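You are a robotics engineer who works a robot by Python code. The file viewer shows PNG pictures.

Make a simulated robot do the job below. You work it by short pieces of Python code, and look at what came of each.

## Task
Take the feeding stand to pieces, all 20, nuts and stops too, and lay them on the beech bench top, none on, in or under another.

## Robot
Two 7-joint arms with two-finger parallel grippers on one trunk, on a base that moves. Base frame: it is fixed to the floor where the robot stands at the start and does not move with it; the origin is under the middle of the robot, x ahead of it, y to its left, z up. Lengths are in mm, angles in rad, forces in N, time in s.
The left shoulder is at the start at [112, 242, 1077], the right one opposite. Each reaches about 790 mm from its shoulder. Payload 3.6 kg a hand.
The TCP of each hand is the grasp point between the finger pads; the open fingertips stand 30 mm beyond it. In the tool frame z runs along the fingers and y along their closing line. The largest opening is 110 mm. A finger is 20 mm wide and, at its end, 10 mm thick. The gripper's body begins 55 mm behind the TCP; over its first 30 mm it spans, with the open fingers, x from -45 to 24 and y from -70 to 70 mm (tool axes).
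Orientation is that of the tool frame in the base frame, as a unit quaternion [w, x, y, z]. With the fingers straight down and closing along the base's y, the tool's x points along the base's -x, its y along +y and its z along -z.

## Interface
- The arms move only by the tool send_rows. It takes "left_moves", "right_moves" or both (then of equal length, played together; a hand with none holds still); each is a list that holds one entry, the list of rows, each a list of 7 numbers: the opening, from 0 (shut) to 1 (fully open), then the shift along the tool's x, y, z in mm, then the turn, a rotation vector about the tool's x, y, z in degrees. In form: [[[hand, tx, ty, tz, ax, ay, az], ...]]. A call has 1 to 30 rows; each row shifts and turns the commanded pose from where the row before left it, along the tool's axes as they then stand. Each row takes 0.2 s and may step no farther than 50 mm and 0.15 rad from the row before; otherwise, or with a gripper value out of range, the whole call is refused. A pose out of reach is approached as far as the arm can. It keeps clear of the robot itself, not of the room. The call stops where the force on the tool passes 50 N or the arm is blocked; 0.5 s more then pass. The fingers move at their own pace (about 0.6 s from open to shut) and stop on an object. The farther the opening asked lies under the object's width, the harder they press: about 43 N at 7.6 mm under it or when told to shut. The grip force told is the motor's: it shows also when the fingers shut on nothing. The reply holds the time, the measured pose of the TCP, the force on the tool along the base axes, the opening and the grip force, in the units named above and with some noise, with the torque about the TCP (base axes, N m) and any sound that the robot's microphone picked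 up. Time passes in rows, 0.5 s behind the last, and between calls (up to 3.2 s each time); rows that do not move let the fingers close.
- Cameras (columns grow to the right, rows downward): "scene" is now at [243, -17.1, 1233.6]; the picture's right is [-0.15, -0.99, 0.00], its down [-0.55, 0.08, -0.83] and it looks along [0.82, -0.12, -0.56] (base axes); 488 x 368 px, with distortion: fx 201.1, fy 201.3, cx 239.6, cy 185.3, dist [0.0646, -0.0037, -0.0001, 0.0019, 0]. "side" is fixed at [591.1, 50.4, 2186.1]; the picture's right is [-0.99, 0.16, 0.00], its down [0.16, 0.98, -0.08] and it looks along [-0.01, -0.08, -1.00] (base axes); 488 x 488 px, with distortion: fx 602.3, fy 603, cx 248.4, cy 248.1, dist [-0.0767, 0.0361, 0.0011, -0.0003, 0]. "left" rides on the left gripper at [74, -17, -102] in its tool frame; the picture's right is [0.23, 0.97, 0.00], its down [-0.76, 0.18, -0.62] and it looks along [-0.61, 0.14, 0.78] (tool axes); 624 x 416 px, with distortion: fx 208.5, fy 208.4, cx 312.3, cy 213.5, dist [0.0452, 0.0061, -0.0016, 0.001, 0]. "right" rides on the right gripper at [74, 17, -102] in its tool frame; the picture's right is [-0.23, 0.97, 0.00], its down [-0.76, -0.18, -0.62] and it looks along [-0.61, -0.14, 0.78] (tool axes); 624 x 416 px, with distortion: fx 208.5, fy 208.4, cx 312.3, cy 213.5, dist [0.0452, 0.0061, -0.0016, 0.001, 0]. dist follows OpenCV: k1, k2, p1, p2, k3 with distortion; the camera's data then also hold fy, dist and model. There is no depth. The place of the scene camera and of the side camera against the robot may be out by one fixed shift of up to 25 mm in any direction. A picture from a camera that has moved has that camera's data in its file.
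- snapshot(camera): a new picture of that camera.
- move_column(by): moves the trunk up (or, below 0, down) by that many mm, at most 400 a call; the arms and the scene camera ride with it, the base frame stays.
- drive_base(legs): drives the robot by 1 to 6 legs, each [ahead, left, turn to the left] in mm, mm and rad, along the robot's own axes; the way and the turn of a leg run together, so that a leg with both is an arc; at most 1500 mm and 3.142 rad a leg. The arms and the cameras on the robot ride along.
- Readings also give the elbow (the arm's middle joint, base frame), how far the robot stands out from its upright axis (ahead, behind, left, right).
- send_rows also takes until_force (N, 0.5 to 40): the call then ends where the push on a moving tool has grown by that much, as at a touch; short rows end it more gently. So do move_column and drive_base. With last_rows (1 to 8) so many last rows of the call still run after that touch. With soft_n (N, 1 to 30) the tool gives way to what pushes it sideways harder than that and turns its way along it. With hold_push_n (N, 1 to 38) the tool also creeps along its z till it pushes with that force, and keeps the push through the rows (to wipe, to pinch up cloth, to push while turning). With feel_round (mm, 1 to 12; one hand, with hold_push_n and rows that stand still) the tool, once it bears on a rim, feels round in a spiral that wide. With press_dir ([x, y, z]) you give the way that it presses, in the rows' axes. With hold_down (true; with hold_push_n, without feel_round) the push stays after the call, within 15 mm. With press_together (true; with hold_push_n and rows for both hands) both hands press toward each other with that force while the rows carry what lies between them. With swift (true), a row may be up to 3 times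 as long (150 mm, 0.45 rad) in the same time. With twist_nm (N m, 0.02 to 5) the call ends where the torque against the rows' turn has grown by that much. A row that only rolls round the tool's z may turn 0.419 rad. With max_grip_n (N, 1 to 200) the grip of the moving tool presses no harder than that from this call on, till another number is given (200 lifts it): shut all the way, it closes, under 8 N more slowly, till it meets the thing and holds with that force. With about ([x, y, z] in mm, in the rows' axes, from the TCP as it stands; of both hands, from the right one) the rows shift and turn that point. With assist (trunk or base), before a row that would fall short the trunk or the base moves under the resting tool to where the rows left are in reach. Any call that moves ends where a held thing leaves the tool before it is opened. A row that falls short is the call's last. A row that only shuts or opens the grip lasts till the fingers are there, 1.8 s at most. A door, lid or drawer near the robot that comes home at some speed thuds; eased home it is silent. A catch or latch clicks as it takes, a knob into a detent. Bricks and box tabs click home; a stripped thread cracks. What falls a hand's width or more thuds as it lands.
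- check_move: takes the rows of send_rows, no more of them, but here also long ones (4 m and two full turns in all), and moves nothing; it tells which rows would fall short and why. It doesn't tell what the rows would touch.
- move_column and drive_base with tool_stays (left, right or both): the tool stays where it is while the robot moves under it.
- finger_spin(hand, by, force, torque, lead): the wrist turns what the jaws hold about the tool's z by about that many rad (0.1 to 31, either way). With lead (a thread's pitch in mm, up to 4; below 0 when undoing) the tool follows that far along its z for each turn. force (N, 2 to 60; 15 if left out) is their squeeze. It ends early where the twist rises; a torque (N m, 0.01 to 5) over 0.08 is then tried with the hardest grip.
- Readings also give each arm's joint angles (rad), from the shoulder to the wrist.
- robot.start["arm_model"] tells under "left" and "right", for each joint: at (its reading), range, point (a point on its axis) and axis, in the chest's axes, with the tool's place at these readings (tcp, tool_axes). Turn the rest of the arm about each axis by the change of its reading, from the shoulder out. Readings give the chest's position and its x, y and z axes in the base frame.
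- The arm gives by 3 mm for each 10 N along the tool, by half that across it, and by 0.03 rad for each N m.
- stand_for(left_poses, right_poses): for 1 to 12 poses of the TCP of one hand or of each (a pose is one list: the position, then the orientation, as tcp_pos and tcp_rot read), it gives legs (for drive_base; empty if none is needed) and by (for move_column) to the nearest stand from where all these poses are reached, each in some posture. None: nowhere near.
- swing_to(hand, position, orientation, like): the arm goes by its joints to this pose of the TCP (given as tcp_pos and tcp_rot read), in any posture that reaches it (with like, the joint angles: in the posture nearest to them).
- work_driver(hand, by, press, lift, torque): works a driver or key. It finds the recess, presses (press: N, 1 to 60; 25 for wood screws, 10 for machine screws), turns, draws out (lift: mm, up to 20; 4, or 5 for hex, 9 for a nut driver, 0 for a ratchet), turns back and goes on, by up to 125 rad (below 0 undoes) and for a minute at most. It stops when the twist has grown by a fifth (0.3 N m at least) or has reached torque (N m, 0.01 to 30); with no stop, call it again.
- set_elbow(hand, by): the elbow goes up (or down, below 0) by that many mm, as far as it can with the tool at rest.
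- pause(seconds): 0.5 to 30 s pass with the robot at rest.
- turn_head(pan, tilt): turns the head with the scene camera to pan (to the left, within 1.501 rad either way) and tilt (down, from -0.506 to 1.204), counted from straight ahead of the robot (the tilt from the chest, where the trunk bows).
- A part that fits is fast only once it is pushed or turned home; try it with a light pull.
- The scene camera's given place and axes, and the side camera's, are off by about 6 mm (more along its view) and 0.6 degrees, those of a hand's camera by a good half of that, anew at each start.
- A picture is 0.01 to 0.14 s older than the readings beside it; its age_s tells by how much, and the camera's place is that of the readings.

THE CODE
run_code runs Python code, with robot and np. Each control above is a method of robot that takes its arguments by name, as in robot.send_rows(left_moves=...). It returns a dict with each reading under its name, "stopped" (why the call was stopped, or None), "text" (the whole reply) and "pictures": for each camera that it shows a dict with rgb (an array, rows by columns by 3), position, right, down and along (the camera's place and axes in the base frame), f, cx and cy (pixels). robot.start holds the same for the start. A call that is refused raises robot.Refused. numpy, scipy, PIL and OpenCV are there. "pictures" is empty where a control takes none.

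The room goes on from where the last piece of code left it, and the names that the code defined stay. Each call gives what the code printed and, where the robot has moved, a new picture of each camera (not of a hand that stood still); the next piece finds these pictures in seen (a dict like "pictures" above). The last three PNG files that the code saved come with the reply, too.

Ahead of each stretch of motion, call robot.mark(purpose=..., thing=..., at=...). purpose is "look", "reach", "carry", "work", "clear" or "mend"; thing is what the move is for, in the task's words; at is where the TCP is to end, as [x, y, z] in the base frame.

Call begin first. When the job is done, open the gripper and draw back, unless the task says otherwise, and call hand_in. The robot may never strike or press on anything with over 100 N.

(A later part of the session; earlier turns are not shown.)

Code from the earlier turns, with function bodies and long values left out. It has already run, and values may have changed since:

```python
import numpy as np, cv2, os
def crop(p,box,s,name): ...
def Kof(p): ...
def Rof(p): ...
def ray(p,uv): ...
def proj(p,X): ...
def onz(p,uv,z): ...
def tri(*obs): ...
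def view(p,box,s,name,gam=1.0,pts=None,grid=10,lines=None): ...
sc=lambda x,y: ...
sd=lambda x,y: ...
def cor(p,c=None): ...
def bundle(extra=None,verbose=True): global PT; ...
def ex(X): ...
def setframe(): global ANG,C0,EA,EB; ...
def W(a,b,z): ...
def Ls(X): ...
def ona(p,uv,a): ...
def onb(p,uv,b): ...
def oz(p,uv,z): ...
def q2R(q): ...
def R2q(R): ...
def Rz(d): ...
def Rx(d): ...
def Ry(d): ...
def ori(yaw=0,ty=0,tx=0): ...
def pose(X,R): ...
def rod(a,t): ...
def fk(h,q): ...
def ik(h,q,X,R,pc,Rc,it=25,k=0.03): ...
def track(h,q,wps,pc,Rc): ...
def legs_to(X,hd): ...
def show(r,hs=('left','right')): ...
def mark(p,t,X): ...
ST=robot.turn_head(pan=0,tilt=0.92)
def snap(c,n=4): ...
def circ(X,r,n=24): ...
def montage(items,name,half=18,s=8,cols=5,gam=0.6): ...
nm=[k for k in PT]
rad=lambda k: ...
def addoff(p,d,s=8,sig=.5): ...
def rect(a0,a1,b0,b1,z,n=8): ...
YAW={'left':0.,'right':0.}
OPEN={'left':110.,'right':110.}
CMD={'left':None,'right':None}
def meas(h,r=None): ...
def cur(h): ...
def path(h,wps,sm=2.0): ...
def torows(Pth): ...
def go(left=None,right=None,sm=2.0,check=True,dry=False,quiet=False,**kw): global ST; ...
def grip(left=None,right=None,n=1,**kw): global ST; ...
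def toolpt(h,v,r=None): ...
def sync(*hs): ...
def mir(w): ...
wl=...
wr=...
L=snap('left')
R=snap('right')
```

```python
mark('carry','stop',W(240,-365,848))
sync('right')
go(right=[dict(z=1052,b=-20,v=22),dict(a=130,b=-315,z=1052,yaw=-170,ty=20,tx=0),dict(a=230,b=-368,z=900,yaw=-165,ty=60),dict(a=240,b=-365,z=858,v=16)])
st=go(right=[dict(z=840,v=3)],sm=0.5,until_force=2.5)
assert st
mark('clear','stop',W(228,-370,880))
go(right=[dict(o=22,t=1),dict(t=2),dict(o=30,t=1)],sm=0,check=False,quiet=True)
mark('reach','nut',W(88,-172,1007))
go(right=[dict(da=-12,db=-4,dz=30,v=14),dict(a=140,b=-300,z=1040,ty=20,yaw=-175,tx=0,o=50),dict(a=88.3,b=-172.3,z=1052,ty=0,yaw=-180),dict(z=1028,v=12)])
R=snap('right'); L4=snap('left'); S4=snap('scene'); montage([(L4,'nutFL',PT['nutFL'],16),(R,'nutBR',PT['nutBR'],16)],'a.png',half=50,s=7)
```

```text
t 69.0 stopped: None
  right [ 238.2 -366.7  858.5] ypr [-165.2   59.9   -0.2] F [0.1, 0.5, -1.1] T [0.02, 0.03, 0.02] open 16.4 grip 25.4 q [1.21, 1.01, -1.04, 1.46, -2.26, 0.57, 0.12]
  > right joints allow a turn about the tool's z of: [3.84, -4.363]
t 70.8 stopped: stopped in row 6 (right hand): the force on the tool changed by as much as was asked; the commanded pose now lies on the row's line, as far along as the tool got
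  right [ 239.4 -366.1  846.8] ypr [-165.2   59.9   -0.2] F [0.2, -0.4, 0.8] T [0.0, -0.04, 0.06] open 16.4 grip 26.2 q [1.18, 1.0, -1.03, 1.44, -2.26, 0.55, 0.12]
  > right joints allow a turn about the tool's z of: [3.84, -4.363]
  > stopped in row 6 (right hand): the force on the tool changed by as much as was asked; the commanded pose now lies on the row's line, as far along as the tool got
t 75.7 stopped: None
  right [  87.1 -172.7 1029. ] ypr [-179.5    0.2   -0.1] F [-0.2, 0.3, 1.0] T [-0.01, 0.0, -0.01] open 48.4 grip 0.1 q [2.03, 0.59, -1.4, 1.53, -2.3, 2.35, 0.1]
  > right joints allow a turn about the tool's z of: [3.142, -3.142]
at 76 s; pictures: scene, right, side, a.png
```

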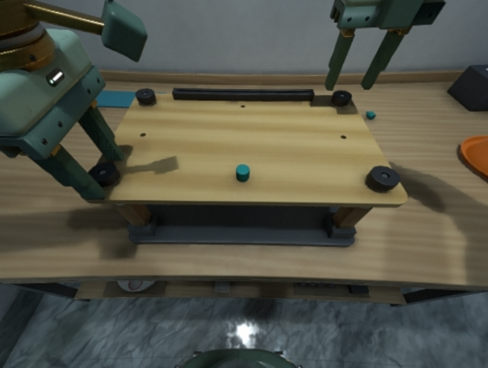

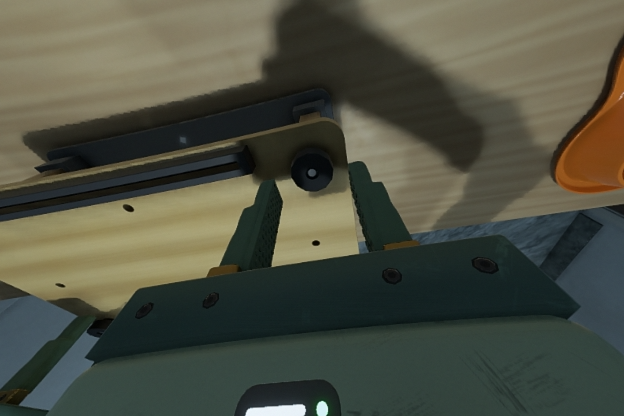

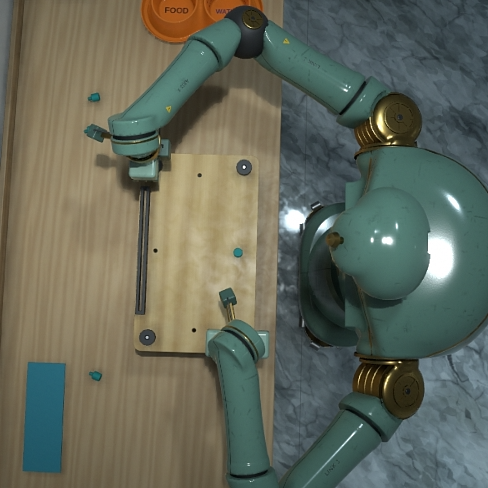

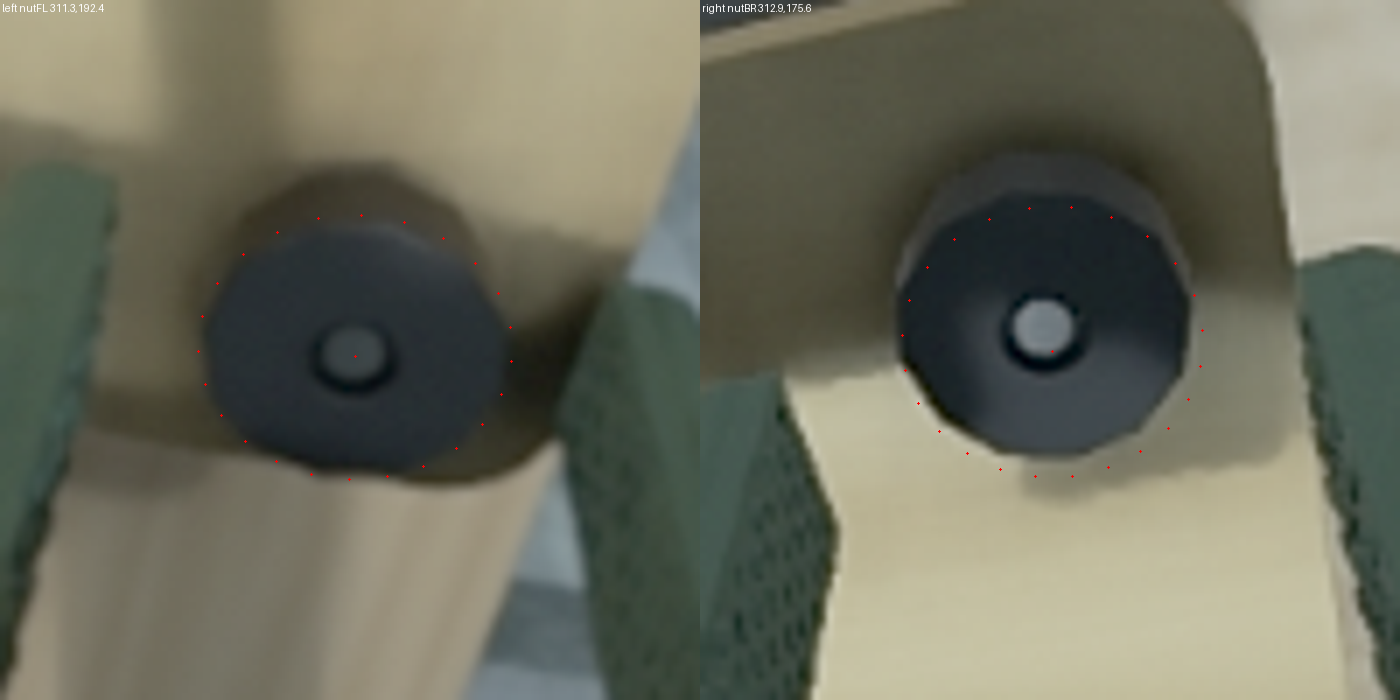

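```python
def spin(h,by,lead,**kw):
    global ST
    ST=robot.finger_spin(hand=h,by=by,lead=lead,**kw); CMD[h]=None
    OPEN[h]=0 if ST[h+'_grip_force']>3 else ST[h+'_opening']; show(ST,[h])
addoff(R,dict(nutBR=(-6,-18)),s=7)
mark('work','nut',W(-91.6,172.5,1022))
spin('left',-12.57,-1.5,force=20,torque=0.8)
L5=snap('left'); S5=snap('scene')
montage([(L4,'nutFL',PT['nutFL'],16),(L5,'nutFL',PT['nutFL'],16),(S4,'nutFL',PT['nutFL'],16),(S5,'nutFL',PT['nutFL'],16)],'a.png',half=40,s=8,cols=2)
```

```text
t 103.7 stopped: None
  left [ -92.8  172.5 1012.9] ypr [-89.6  -0.1  -0.7] F [0.3, 1.4, -0.5] T [0.01, -0.01, -0.01] open 48.2 grip 0.1 q [1.98, 0.79, -1.24, 2.27, -2.06, 2.3, 2.27]
  > left_mean force: [0.03, -0.12, -1.84]
  > right_mean force: [0.19, -0.14, 0.03]
  > fingers rolled: -12.566
  > strokes: 5
at 104 s; pictures: scene, left, side, a.png
```

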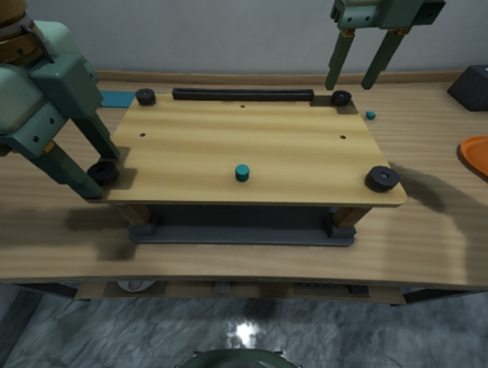

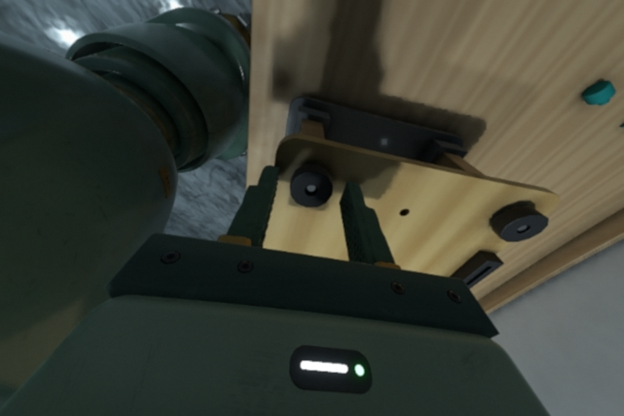

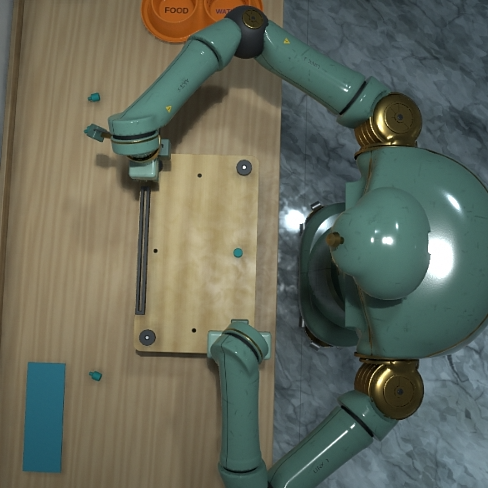

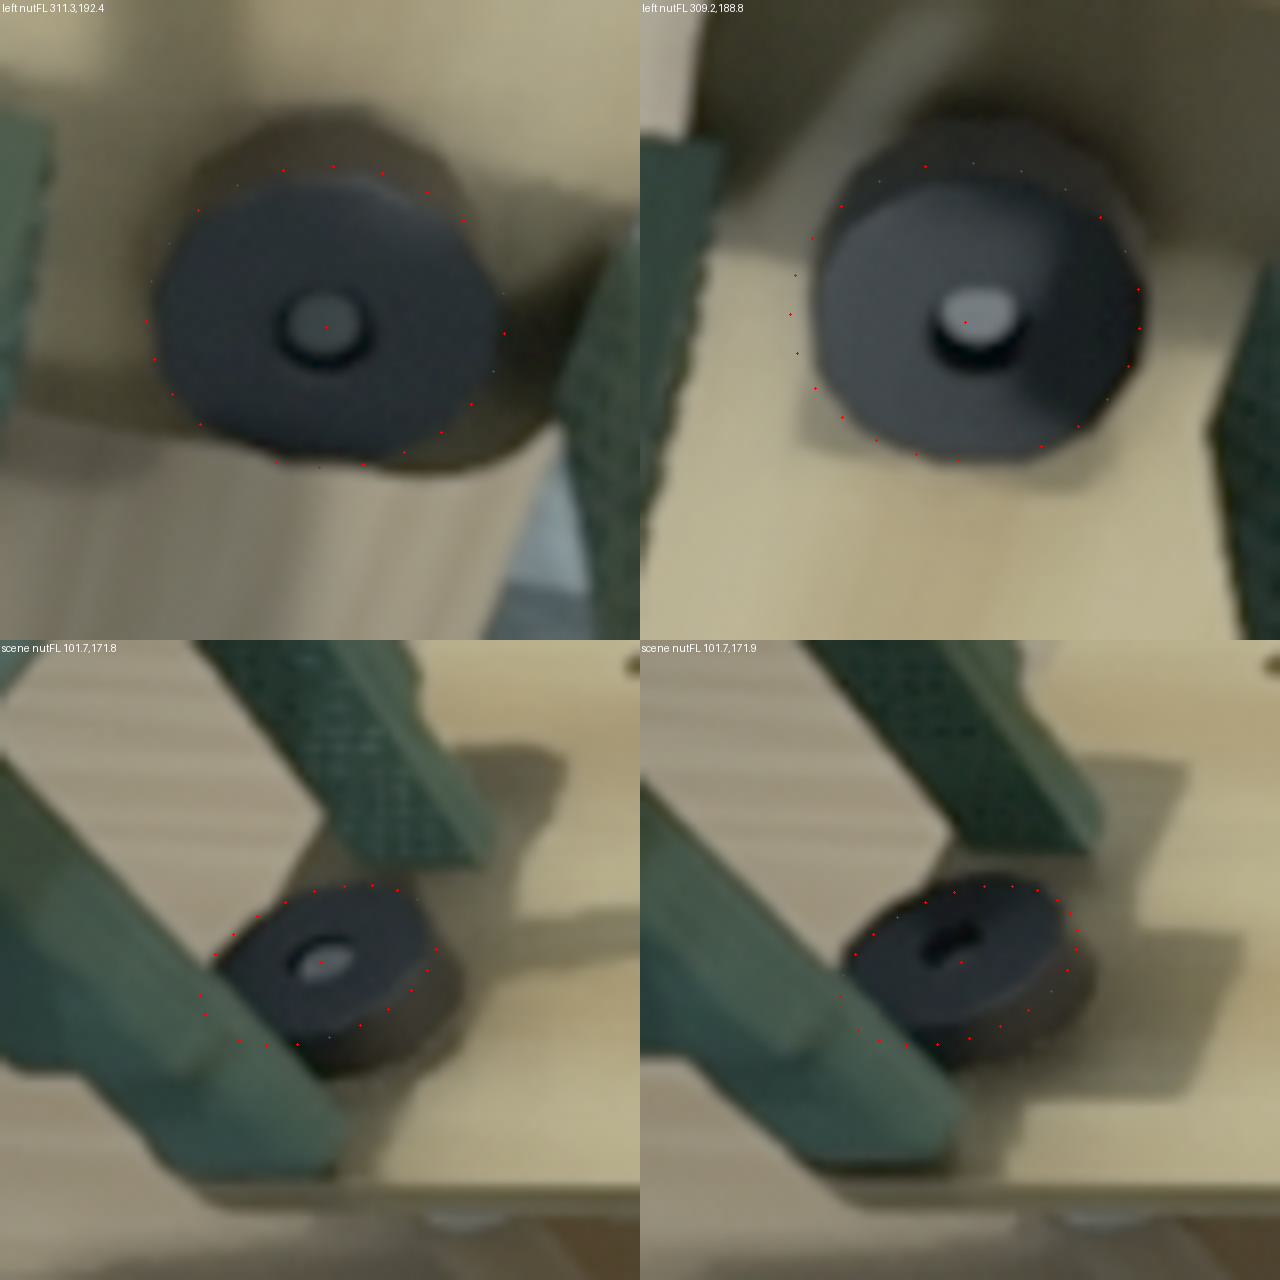

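```python
def spin(h,by,lead,**kw):
    global ST
    j0=ST[h+'_joint angles'][6]
    ST=robot.finger_spin(hand=h,by=by,lead=lead,**kw); CMD[h]=None
    YAW[h]+=np.degrees(ST[h+'_joint angles'][6]-j0)*(1 if h=='left' else -1); YAW[h]=meas(h)[3]
    OPEN[h]=0 if ST[h+'_grip_force']>3 else ST[h+'_opening']; show(ST,[h])
YAW['left']=270
go(left=[dict(a=-92.5,b=173,z=1008.5,tx=0,ty=0,o=42,v=5)],sm=0,check=False)
spin('left',-31,-1.25,force=20,torque=0.8)
L5=snap('left'); S5=snap('scene')
montage([(L5,'nutFL',PT['nutFL'],16),(S5,'nutFL',PT['nutFL'],16)],'a.png',half=40,s=8,cols=2)
```

```text
t 104.5 stopped: None
  left [ -91.8  173.5 1008.3] ypr [-89.6  -0.3  -0.2] F [0.6, 0.7, 0.4] T [-0.01, 0.0, 0.0] open 42.0 grip 0.1 q [1.97, 0.79, -1.25, 2.27, -2.06, 2.29, 2.27]
  > left joints allow a turn about the tool's z of: [5.411, -1.047]
t 134.8 stopped: it has come off its thread and is still held
  left [ -91.6  174.3 1014.2] ypr [-49.4  -0.3   0.8] F [-0.4, 0.6, 0.4] T [0.03, -0.01, 0.01] open 31.2 grip 19.9 q [1.89, 0.77, -1.14, 2.26, -2.15, 2.42, 2.9]
  > fingers rolled: -13.265
  > strokes: 5
at 135 s; pictures: scene, left, side, a.png
```

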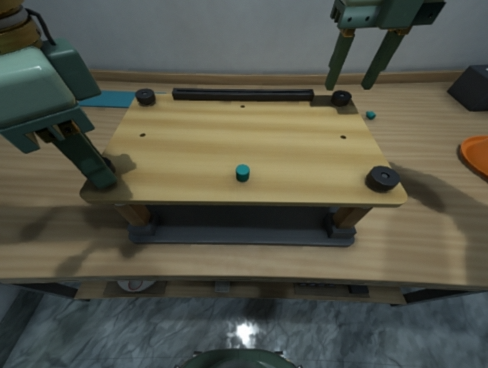

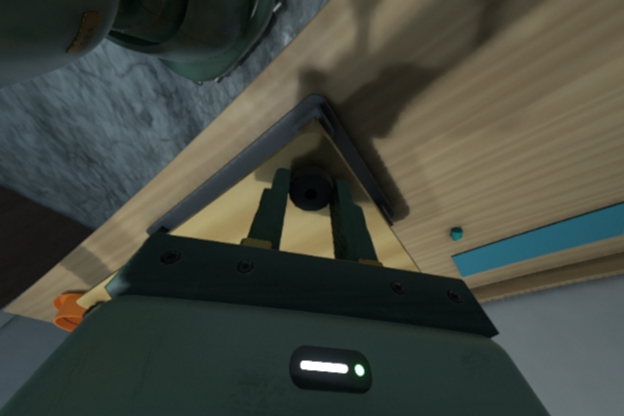

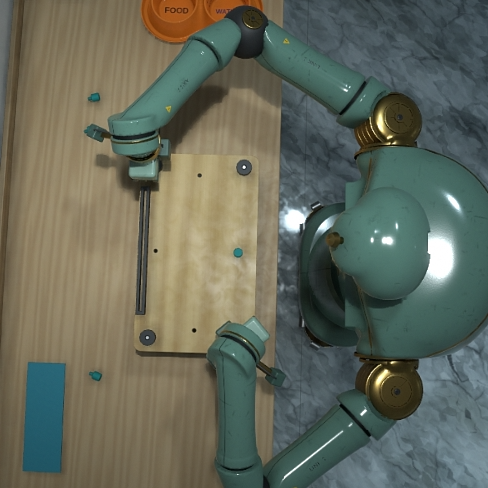

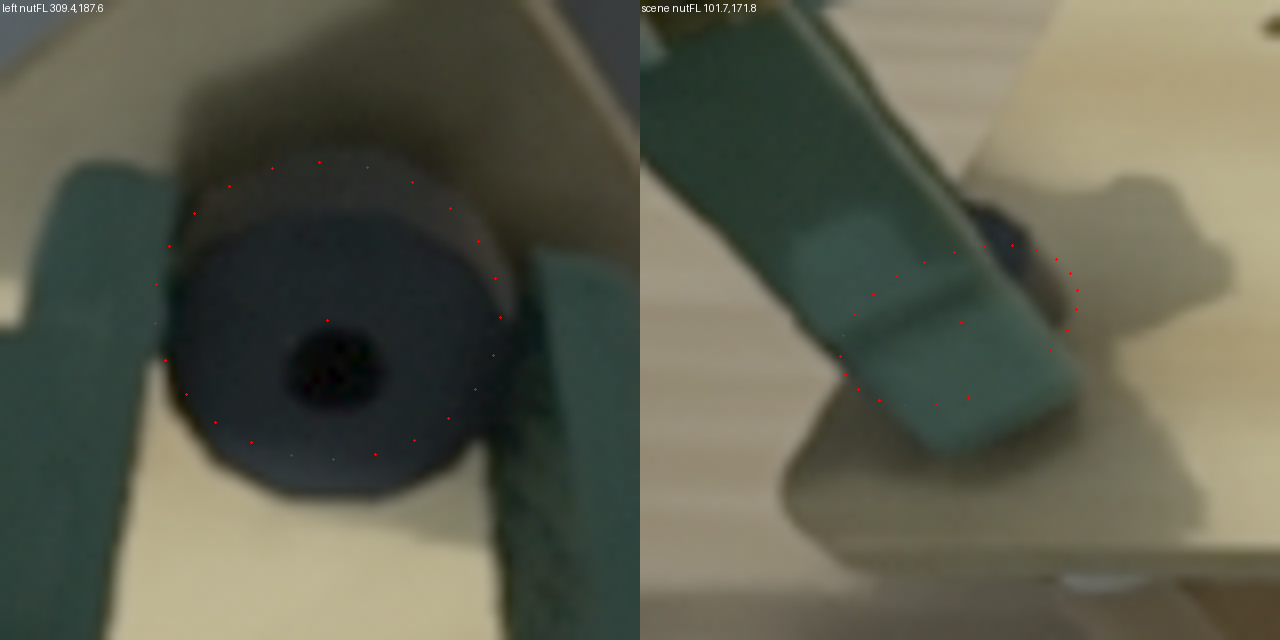

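```python
print(YAW)
mark('carry','nut',W(-10,295,856))
st=go(left=[dict(z=1032,v=5)],sm=0.5,until_force=7); assert not st
sync()
go([dict(z=1048,b=190,v=20),dict(a=-40,b=300,z=1030,yaw=270,tx=0,ty=0),dict(a=-10,b=295,z=895,yaw=250),dict(z=867,v=15)],
   [dict(a=88.8,b=-171.3,z=1006.5,yaw=-180,tx=0,ty=0,o=44,v=7)])
st=go(left=[dict(z=846,v=3)],sm=0.5,until_force=2.5); assert st
R=snap('right'); montage([(R,'nutBR',PT['nutBR'],16)],'a.png',half=60,s=7)
```

```text
{'left': np.float64(310.56713446423055), 'right': np.float64(-180.0)}
t 136.2 stopped: None
  left [ -93.7  172.7 1032.3] ypr [-49.4  -0.2   0.8] F [-0.2, -0.3, 0.3] T [-0.01, 0.02, -0.02] open 31.0 grip 25.4 q [1.94, 0.76, -1.13, 2.23, -2.12, 2.46, 2.88]
  > left joints allow a turn about the tool's z of: [5.934, -0.349]
t 139.3 stopped: None
  left [-11.5 295.7 865.9] ypr [-109.8   -0.     0.2] F [-0.1, -0.4, 0.1] T [-0.02, -0.02, 0.02] open 31.0 grip 25.0 q [1.73, 1.11, -1.51, 2.06, -2.24, 1.91, 1.56]
  right [  88.1 -170.2 1007.2] ypr [-179.5    0.2   -0.1] F [-0.1, -0.2, -0.7] T [-0.04, 0.02, 0.01] open 45.8 grip 0.0 q [1.98, 0.6, -1.39, 1.56, -2.31, 2.31, 0.14]
  > left joints allow a turn about the tool's z of: [4.712, -1.92]
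  > right joints allow a turn about the tool's z of: [3.142, -3.316]
t 141.1 stopped: stopped in row 7 (left hand): the force on the tool changed by as much as was asked; the commanded pose now lies on the row's line, as far along as the tool got
  left [-10.2 295.1 855.8] ypr [-109.7    0.1   -0.1] F [-0.6, 0.0, -0.6] T [-0.03, 0.01, 0.0] open 31.0 grip 25.2 q [1.7, 1.1, -1.51, 2.06, -2.25, 1.88, 1.57]
  > left joints allow a turn about the tool's z of: [4.712, -1.745]
  > stopped in row 7 (left hand): the force on the tool changed by as much as was asked; the commanded pose now lies on the row's line, as far along as the tool got
at 141 s; pictures: scene, right, left, side, a.png
```

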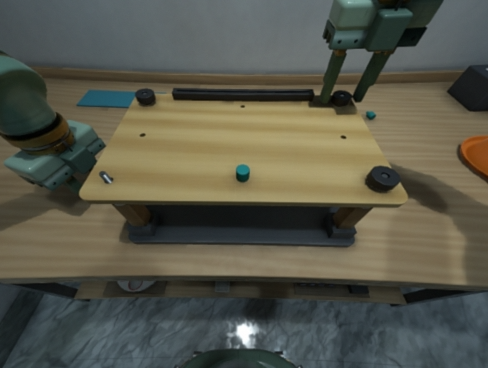

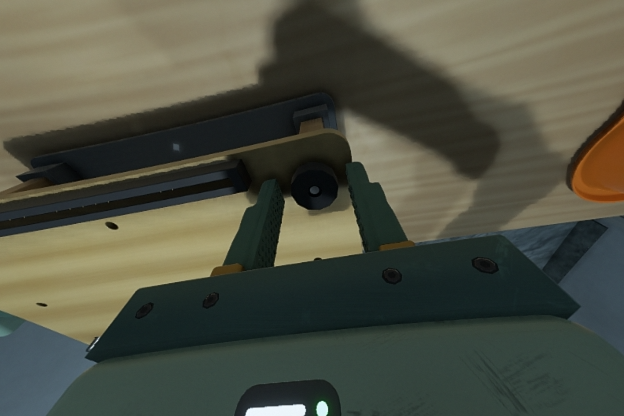

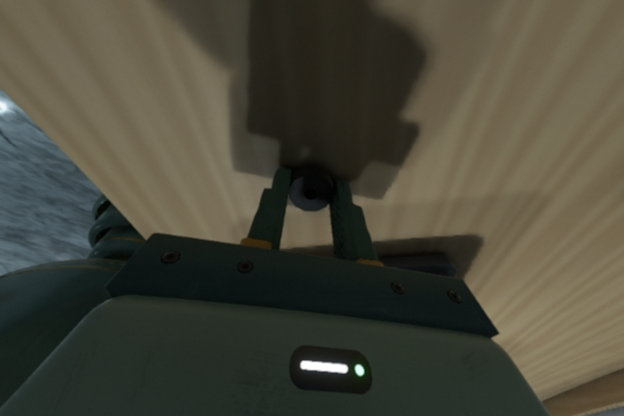

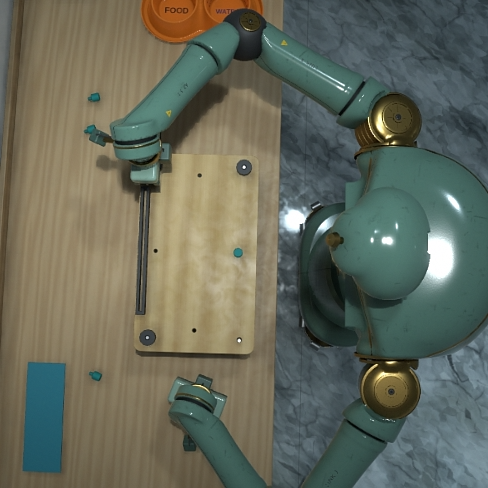

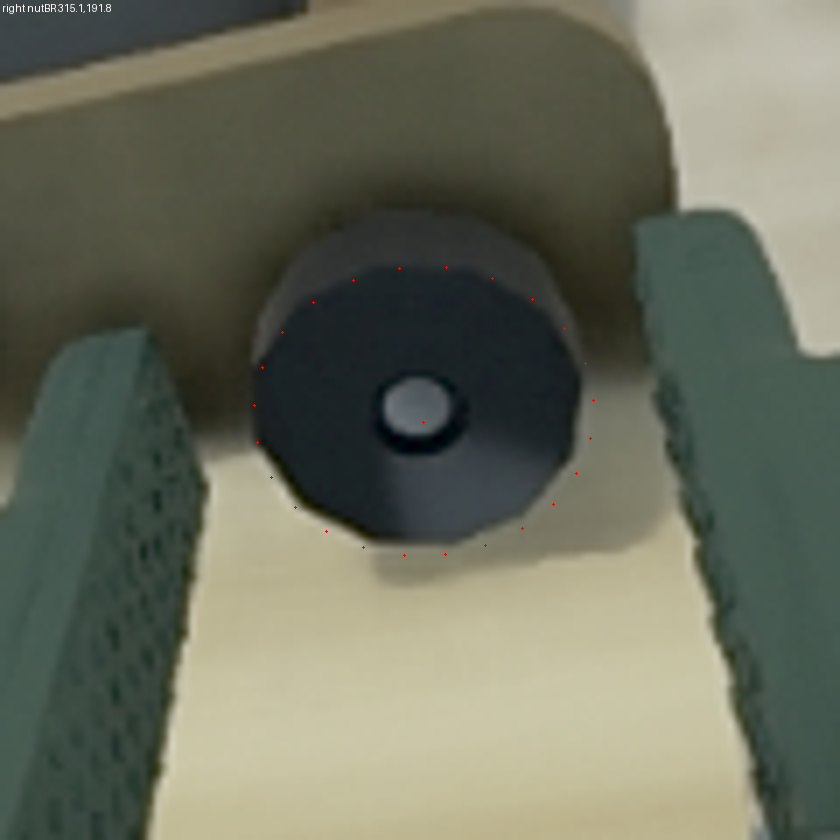

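```python
mark('reach','stop',W(-84.5,1,1006.5))
go(left=[dict(o=44,t=2.5),dict(z=895,v=20),dict(a=-25,b=285,z=1045,yaw=235,tx=0,ty=0),dict(a=-84.3,b=1.2,z=1055,yaw=180,o=38),dict(z=1028,v=12)])
L=snap('left'); montage([(L,'stopF',PT['stopF'],9)],'a.png',half=50,s=7)
mark('work','nut',W(88.5,-171,1014))
spin('right',-31,-1.25,force=20,torque=0.8)
```

```text
t 145.5 stopped: None
  left [ -85.    -0.4 1027.5] ypr [179.8  -0.2   0.1] F [1.0, 1.0, 0.0] T [-0.02, 0.0, 0.0] open 38.8 grip 0.0 q [2.1, 0.21, -1.36, 1.9, -1.98, 2.15, 0.98]
  > left joints allow a turn about the tool's z of: [4.014, -2.443]
t 209.0 stopped: it has come off its thread and is still held
  right [  86.2 -170.7 1016.4] ypr [-9.4 -0.4 -0.4] F [-0.5, -0.5, -0.7] T [-0.03, -0.03, -0.01] open 31.0 grip 21.1 q [2.34, 0.58, -1.9, 1.55, -1.74, 1.87, -2.66]
  > fingers rolled: -28.1
  > strokes: 10
at 209 s; pictures: scene, right, left, side, a.png
```

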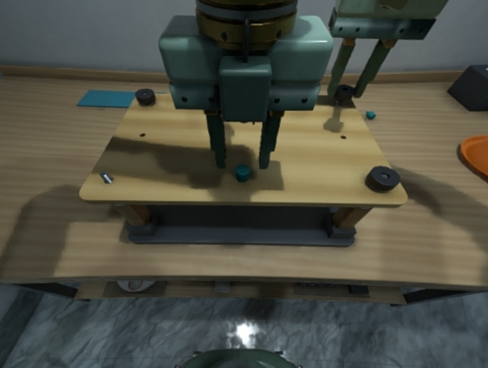

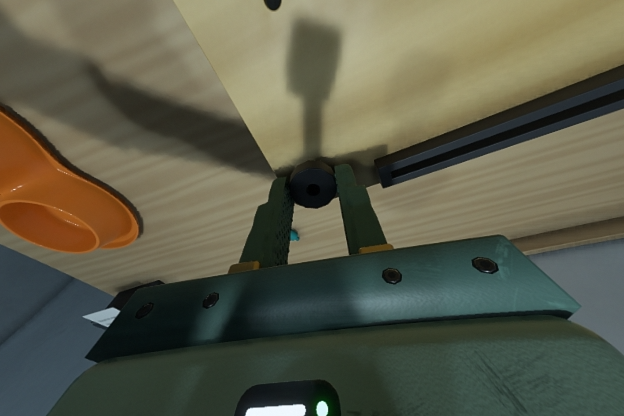

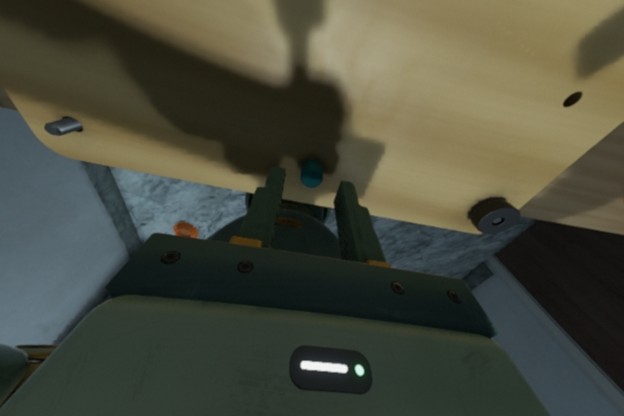

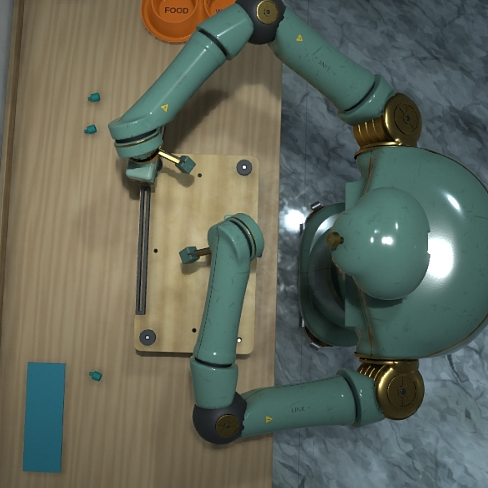

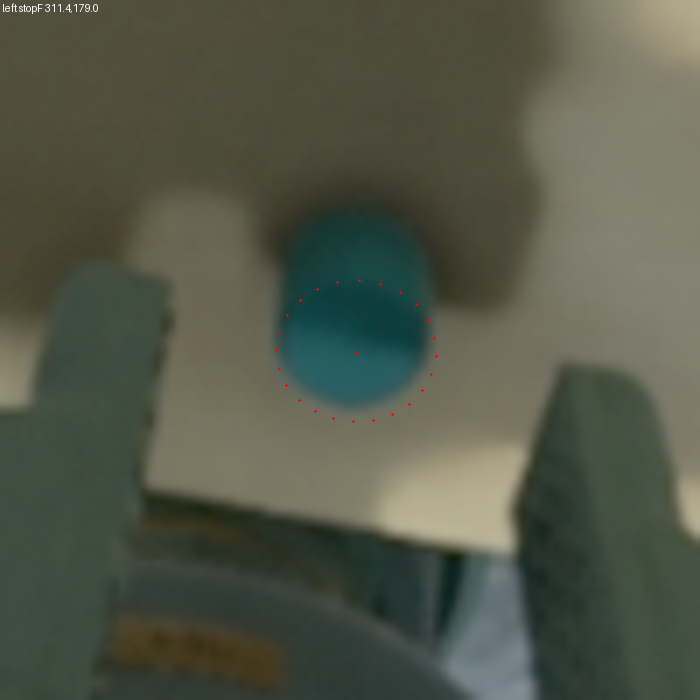

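```python
sync('left')
mark('reach','stop',W(-83.8,1,1006.5))
st=go([dict(a=-83.8,b=1,z=1006.5,v=5)],[dict(z=1035,v=5)],sm=0.5,until_force=8); assert not st
grip(left=0,max_grip_n=30)
mark('work','stop',W(-83.8,1,1026))
st=go(left=[dict(z=1014,v=2.5),dict(z=1026,v=6)],sm=0.5,until_force=16); assert not st
assert abs(ST['left_contact_force'][2])<3
sync()
mark('carry','stop and nut',W(145,290,847))
go([dict(z=1055,b=20,v=22),dict(a=20,b=305,z=1055,yaw=165,ty=15,tx=0),dict(a=135,b=298,z=905,yaw=152,ty=59),dict(a=145,b=290,z=858,v=16)],
   [dict(z=1050,b=-190,v=20),dict(a=110,b=-310,z=1040,yaw=-50,tx=0,ty=0),dict(a=140,b=-385,z=895,yaw=-90),dict(z=867,v=15)])
st=go(left=[dict(z=840,v=3)],sm=0.5,until_force=2.5); assert st
st=go(right=[dict(z=846,v=3)],sm=0.5,until_force=2.5); assert st
```

```text
t 210.5 stopped: None
  left [ -84.7    2.6 1006.6] ypr [179.9  -0.2  -0.1] F [-0.8, -0.4, 0.5] T [0.01, -0.01, -0.01] open 38.8 grip 0.0 q [2.05, 0.22, -1.38, 1.93, -2.0, 2.11, 1.01]
  right [  87.5 -171.2 1035.9] ypr [-9.5 -0.3 -0.4] F [1.4, -0.7, -0.7] T [0.0, -0.01, 0.03] open 30.8 grip 25.3 q [2.38, 0.56, -1.9, 1.52, -1.73, 1.91, -2.7]
  > left joints allow a turn about the tool's z of: [4.014, -2.443]
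  > right joints allow a turn about the tool's z of: [6.109, -0.175]
t 212.1 stopped: None
  left [ -84.3    1.  1006.2] ypr [179.8  -0.3  -0.1] F [0.2, -2.4, 1.4] T [-0.01, -0.06, 0.0] open 16.4 grip 26.1 q [2.05, 0.22, -1.38, 1.93, -2.0, 2.11, 1.01]
  > left_mean force: [0.0, -0.9, 0.22]
  > right_mean force: [0.12, -0.11, -0.11]
  > left joints allow a turn about the tool's z of: [4.014, -2.443]
t 213.7 stopped: None
  left [ -84.7    0.8 1026.6] ypr [179.8  -0.4  -0.2] F [0.1, -0.6, -1.4] T [0.01, 0.0, -0.01] open 16.4 grip 25.6 q [2.1, 0.21, -1.37, 1.9, -1.97, 2.14, 0.98]
  > left joints allow a turn about the tool's z of: [4.014, -2.443]
  > heard: pop
t 218.3 stopped: None
  left [145.9 288.7 856. ] ypr [152.4  58.9  -0.6] F [1.2, 0.4, -0.8] T [0.04, 0.02, -0.02] open 16.4 grip 26.0 q [1.4, 1.18, -1.43, 1.86, -2.37, 0.45, 0.41]
  right [ 140.1 -384.8  867.6] ypr [-90.1   0.1   0.1] F [0.6, -0.4, -0.3] T [-0.03, -0.01, 0.02] open 30.8 grip 25.9 q [2.02, 0.86, -1.96, 1.24, -1.87, 1.66, -1.72]
  > left joints allow a turn about the tool's z of: [4.189, -3.84]
  > right joints allow a turn about the tool's z of: [5.061, -1.222]
t 219.8 stopped: stopped in row 5 (left hand): the force on the tool changed by as much as was asked; the commanded pose now lies on the row's line, as far along as the tool got
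  left [145.3 289.  846.8] ypr [152.4  58.9  -0.6] F [-0.7, -0.5, 0.1] T [0.03, -0.02, 0.03] open 16.4 grip 25.8 q [1.4, 1.17, -1.46, 1.85, -2.4, 0.42, 0.45]
  > left joints allow a turn about the tool's z of: [4.189, -4.014]
  > stopped in row 5 (left hand): the force on the tool changed by as much as was asked; the commanded pose now lies on the row's line, as far along as the tool got
t 221.6 stopped: stopped in row 6 (right hand): the force on the tool changed by as much as was asked; the commanded pose now lies on the row's line, as far along as the tool got
  right [ 140.8 -385.3  857.7] ypr [-90.1   0.1   0.1] F [-0.7, 0.0, -1.0] T [0.0, 0.0, 0.02] open 30.8 grip 25.7 q [2.0, 0.86, -1.96, 1.24, -1.87, 1.63, -1.71]
  > right joints allow a turn about the tool's z of: [5.061, -1.222]
  > stopped in row 6 (right hand): the force on the tool changed by as much as was asked; the commanded pose now lies on the row's line, as far along as the tool got
at 222 s; pictures: scene, right, left, side
```

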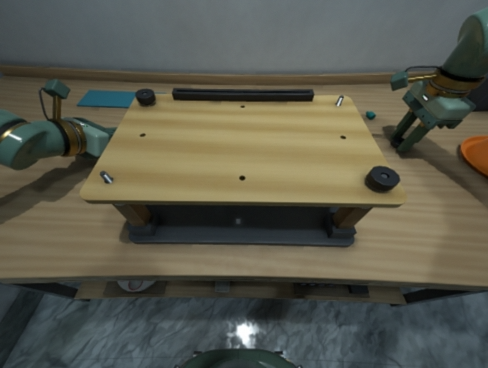

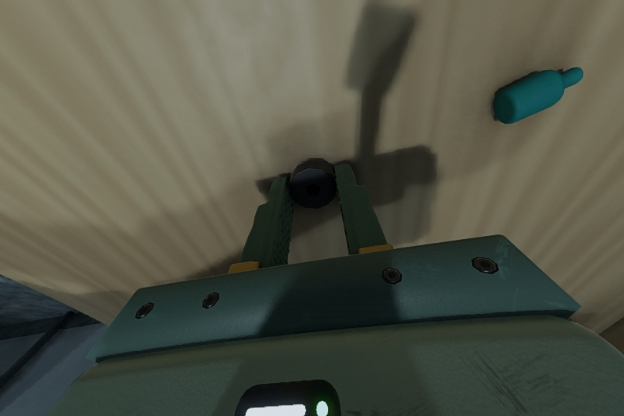

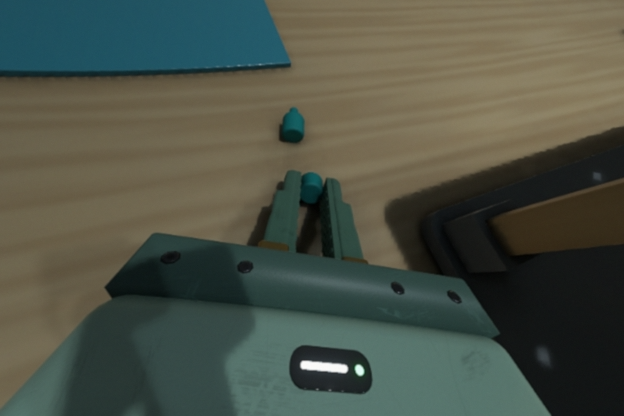

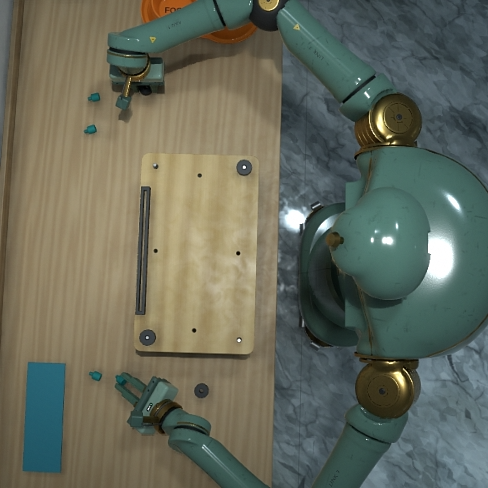

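```python
mark('clear','stop and nut',W(135,296,877))
go([dict(o=22,t=1),dict(t=2),dict(o=30,t=1)],[dict(o=44,t=2)],sm=0,check=False,quiet=True)
mark('reach','nut',W(89,173,1006))
sync()
go([dict(da=-10,db=8,dz=30,v=14),dict(a=110,b=310,z=1040,ty=20,yaw=130,tx=0,o=44),dict(a=89,b=173.3,z=1052,ty=0,yaw=110),dict(z=1028,v=12)],
   [dict(z=895,v=16),dict(a=20,b=-330,z=1045,yaw=-135,tx=0,ty=0),dict(a=-91.7,b=-171,z=1052,yaw=-165),dict(z=1028,v=12)])
L=snap('left');R=snap('right'); montage([(L,'nutBL',PT['nutBL'],16),(R,'nutFR',PT['nutFR'],16)],'a.png',half=50,s=7)
```

```text
t 227.1 stopped: None
  left [  88.4  172.2 1028.9] ypr [110.    0.1  -0.1] F [1.3, -0.5, -0.3] T [-0.01, -0.01, -0.04] open 43.6 grip 0.1 q [2.27, 0.54, -1.77, 1.49, -1.86, 2.0, -0.97]
  right [ -90.4 -171.1 1025.9] ypr [-165.1   -0.    -0.1] F [-0.6, -0.3, -0.2] T [-0.03, 0.03, -0.02] open 44.1 grip 0.1 q [2.31, 0.84, -1.56, 2.25, -1.78, 2.04, 0.5]
  > left joints allow a turn about the tool's z of: [1.92, -4.363]
  > right joints allow a turn about the tool's z of: [2.793, -3.491]
at 227 s; pictures: scene, right, left, side, a.png
```

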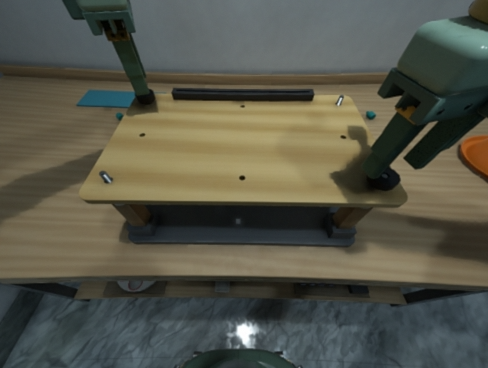

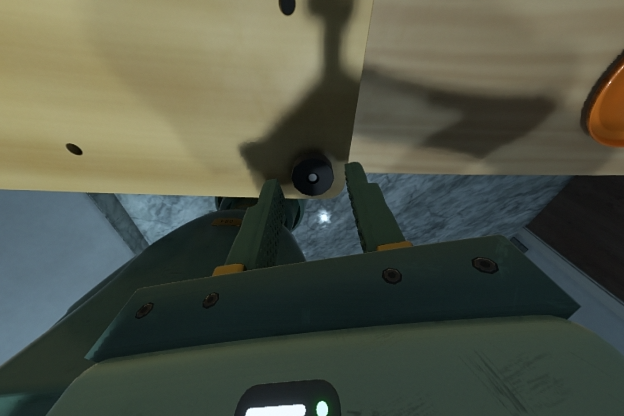

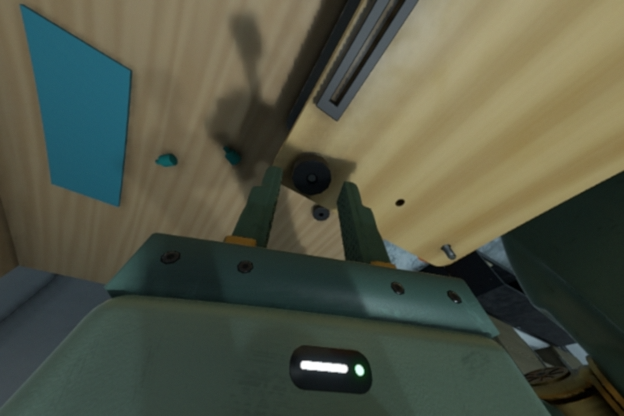

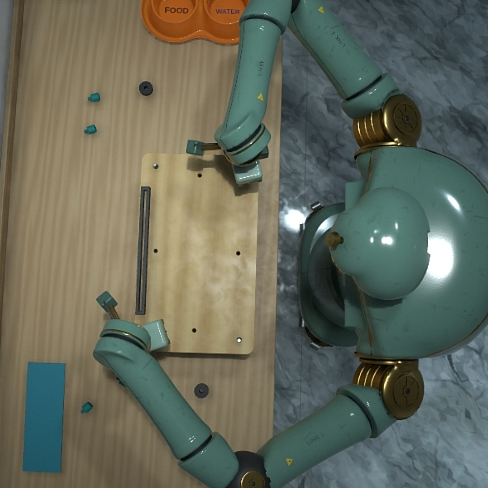

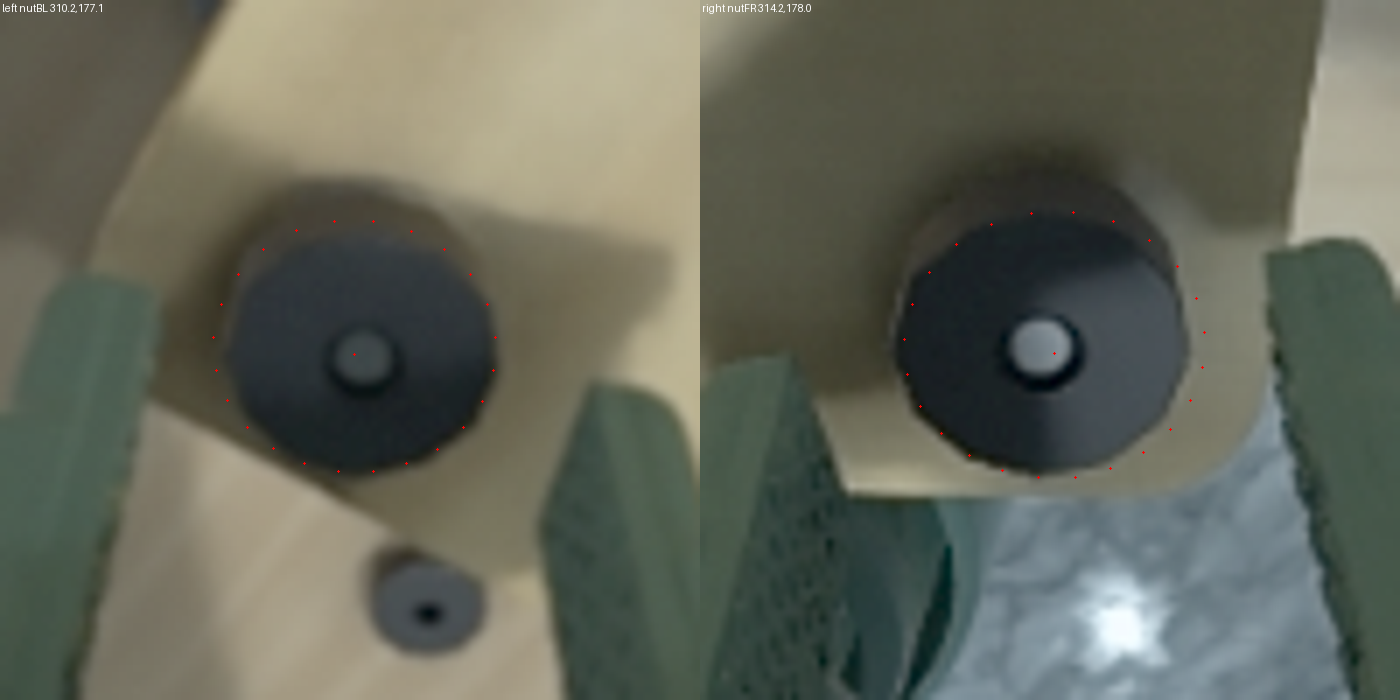

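```python
def teal(p,z=832,lo=15,hi=400):
    hsv=cv2.cvtColor(p['rgb'],cv2.COLOR_RGB2HSV); m=((hsv[...,0]>80)&(hsv[...,0]<105)&(hsv[...,1]>130)&(hsv[...,2]>50)).astype(np.uint8)
    n,l,s,c=cv2.connectedComponentsWithStats(m); p=dict(p); p.setdefault('cam','side')
    return [(np.round(c[i],1).tolist(),int(s[i,4]),oz(p,c[i],z).round(1).tolist()) for i in range(1,n) if lo<s[i,4]<hi and c[i][0]<280]
print(teal(seen['side']))
for i in range(3): print(teal(snap('side',1)))
print(teal(L,lo=60)); print(teal(snap('left',1),lo=60))
```

```text
[([94.4, 97.0], 55, [259.7, -361.6, 832.0]), ([90.8, 129.2], 56, [263.6, -285.0, 832.0]), ([86.2, 407.4], 58, [243.8, 342.1, 832.0])]
[([94.4, 97.0], 53, [259.7, -361.7, 832.0]), ([90.9, 129.1], 56, [263.5, -285.3, 832.0]), ([86.2, 407.4], 58, [243.8, 342.1, 832.0])]
[([94.4, 97.0], 55, [259.7, -361.6, 832.0]), ([90.8, 129.2], 57, [263.7, -285.2, 832.0]), ([86.2, 407.4], 58, [243.8, 342.1, 832.0])]
[([94.4, 97.0], 55, [259.7, -361.6, 832.0]), ([90.9, 129.1], 56, [263.5, -285.3, 832.0]), ([86.2, 407.4], 58, [243.8, 342.1, 832.0])]
[([164.9, 160.4], 125, [243.8, 346.1, 832.0])]
[([164.5, 160.7], 117, [244.3, 347.0, 832.0])]
at 227 s; pictures: none, as the robot has not moved
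```

```python
sync()
st=go([dict(a=88,b=173.4,z=1006,v=10)],[dict(a=-92,b=-170.5,z=1006,v=10)],sm=1,until_force=8)
print(teal(snap('side',2))); print(teal(snap('left',1),lo=60))
```

```text
t 228.6 stopped: None
  left [  87.6  171.9 1005.4] ypr [110.    0.1  -0.1] F [0.6, -0.2, 0.8] T [-0.03, -0.02, 0.04] open 43.6 grip 0.0 q [2.23, 0.56, -1.77, 1.53, -1.88, 1.96, -0.93]
  right [ -91.7 -170.  1005.7] ypr [-165.1   -0.    -0.1] F [1.0, 1.2, 0.2] T [0.01, 0.0, 0.01] open 44.1 grip 0.0 q [2.26, 0.85, -1.57, 2.29, -1.81, 1.99, 0.54]
  > left joints allow a turn about the tool's z of: [2.094, -4.363]
  > right joints allow a turn about the tool's z of: [2.793, -3.491]
[([94.3, 97.0], 54, [259.9, -361.6, 832.0]), ([90.9, 129.1], 56, [263.5, -285.3, 832.0]), ([121.6, 381.0], 29, [167.0, 281.7, 832.0]), ([86.2, 407.4], 58, [243.8, 342.1, 832.0])]
[([155.6, 166.1], 155, [244.4, 345.0, 832.0])]
at 229 s; pictures: scene, right, left, side
```

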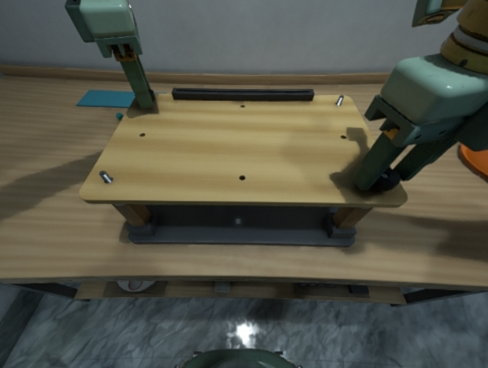

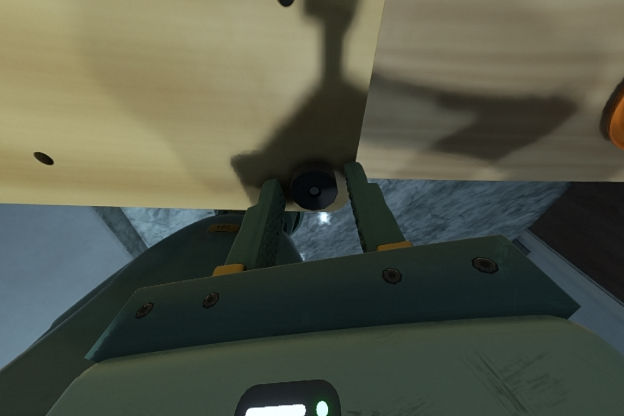

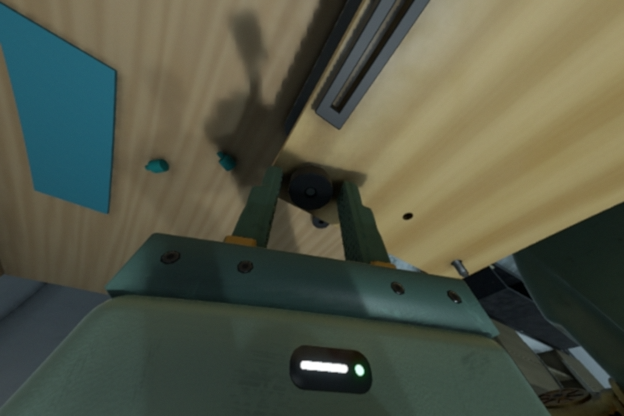

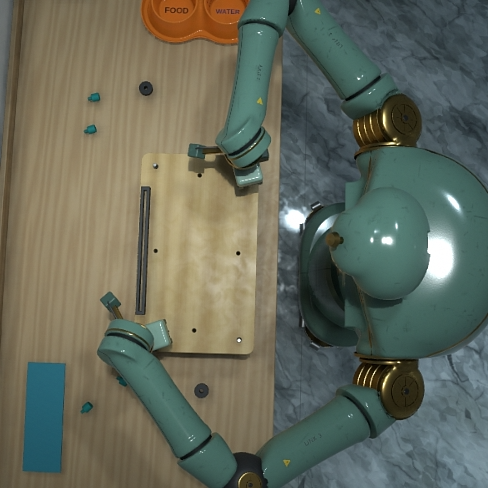

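```python
mark('work','nut',W(88,173,1035))
spin('left',-31,-1.25,force=20,torque=0.8)
if ST['stopped'] and 'come off' in ST['stopped']:
    st=go(left=[dict(z=1035,v=5)],sm=0.5,until_force=7)
print(teal(snap('side',2)))
```

```text
t 287.8 stopped: it has come off its thread and is still held
  left [  88.3  173.9 1016.1] ypr [-19.1  -0.    0.6] F [0.3, 0.0, 0.2] T [-0.03, -0.01, 0.01] open 30.3 grip 20.7 q [2.08, 0.57, -1.52, 1.51, -2.14, 2.2, 3.0]
  > fingers rolled: -26.005
  > strokes: 9
t 289.1 stopped: None
  left [  87.   174.2 1035.1] ypr [-19.1   0.1   0.6] F [0.2, 0.3, 0.4] T [0.01, -0.01, -0.01] open 30.2 grip 25.6 q [2.13, 0.55, -1.52, 1.48, -2.12, 2.23, 2.96]
  > left joints allow a turn about the tool's z of: [5.934, -0.349]
[([94.3, 97.0], 54, [259.9, -361.6, 832.0]), ([90.9, 129.1], 56, [263.5, -285.3, 832.0]), ([86.2, 407.4], 58, [243.8, 342.1, 832.0])]
at 289 s; pictures: scene, left, side
```

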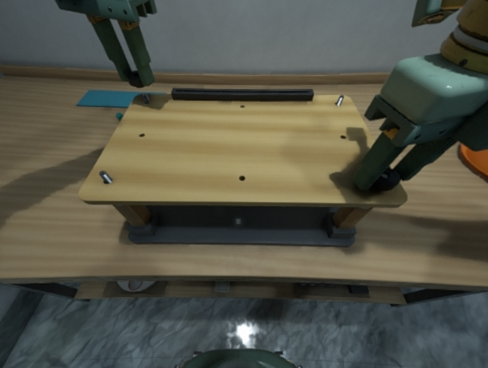

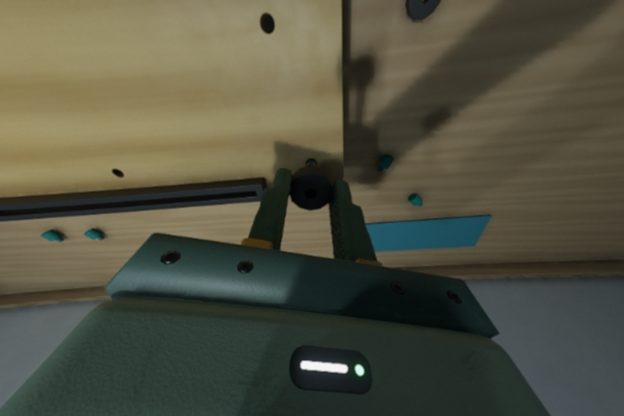

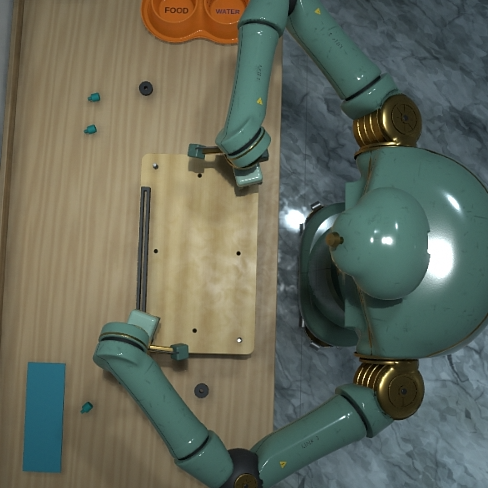

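```python
mark('work','nut',W(-92,-170,1035))
spin('right',-31,-1.25,force=20,torque=0.8)
if ST['stopped'] and 'come off' in ST['stopped']:
    st=go(right=[dict(z=1035,v=5)],sm=0.5,until_force=7)
print(YAW)
T=snap('side'); S=snap('scene'); print(teal(T))
view(T,(110,135,290,375),5,'a.png',pts=proj(cor(T),[PT[k]-[0,0,2] for k in nm[2:6]]),lines=[proj(cor(T),rect(-120,116,-198.5,201.5,973))])
view(S,(70,70,420,260),4,'b.png',0.6,lines=[proj(cor(S),rect(-120,116,-198.5,201.5,973))])
```

```text
t 349.7 stopped: it has come off its thread and is still held
  right [ -92.7 -171.  1016.2] ypr [15.6 -0.2 -0.1] F [0.7, 0.0, -1.0] T [0.01, 0.01, 0.01] open 30.1 grip 21.2 q [2.27, 0.86, -1.54, 2.28, -1.8, 2.02, -2.62]
  > fingers rolled: -28.274
  > strokes: 10
t 351.2 stopped: None
  right [ -94.  -171.8 1034.2] ypr [15.6 -0.2 -0.1] F [-0.3, 0.1, 0.9] T [-0.01, -0.01, 0.04] open 29.9 grip 25.2 q [2.31, 0.85, -1.53, 2.25, -1.77, 2.06, -2.66]
  > right joints allow a turn about the tool's z of: [5.934, -0.349]
{'left': np.float64(340.91057460600047), 'right': np.float64(15.610211985516479)}
[([94.4, 97.0], 55, [259.7, -361.6, 832.0]), ([90.9, 129.1], 56, [263.5, -285.3, 832.0]), ([86.2, 407.4], 58, [243.8, 342.1, 832.0])]
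at 351 s; pictures: scene, right, side, a.png, b.png
```

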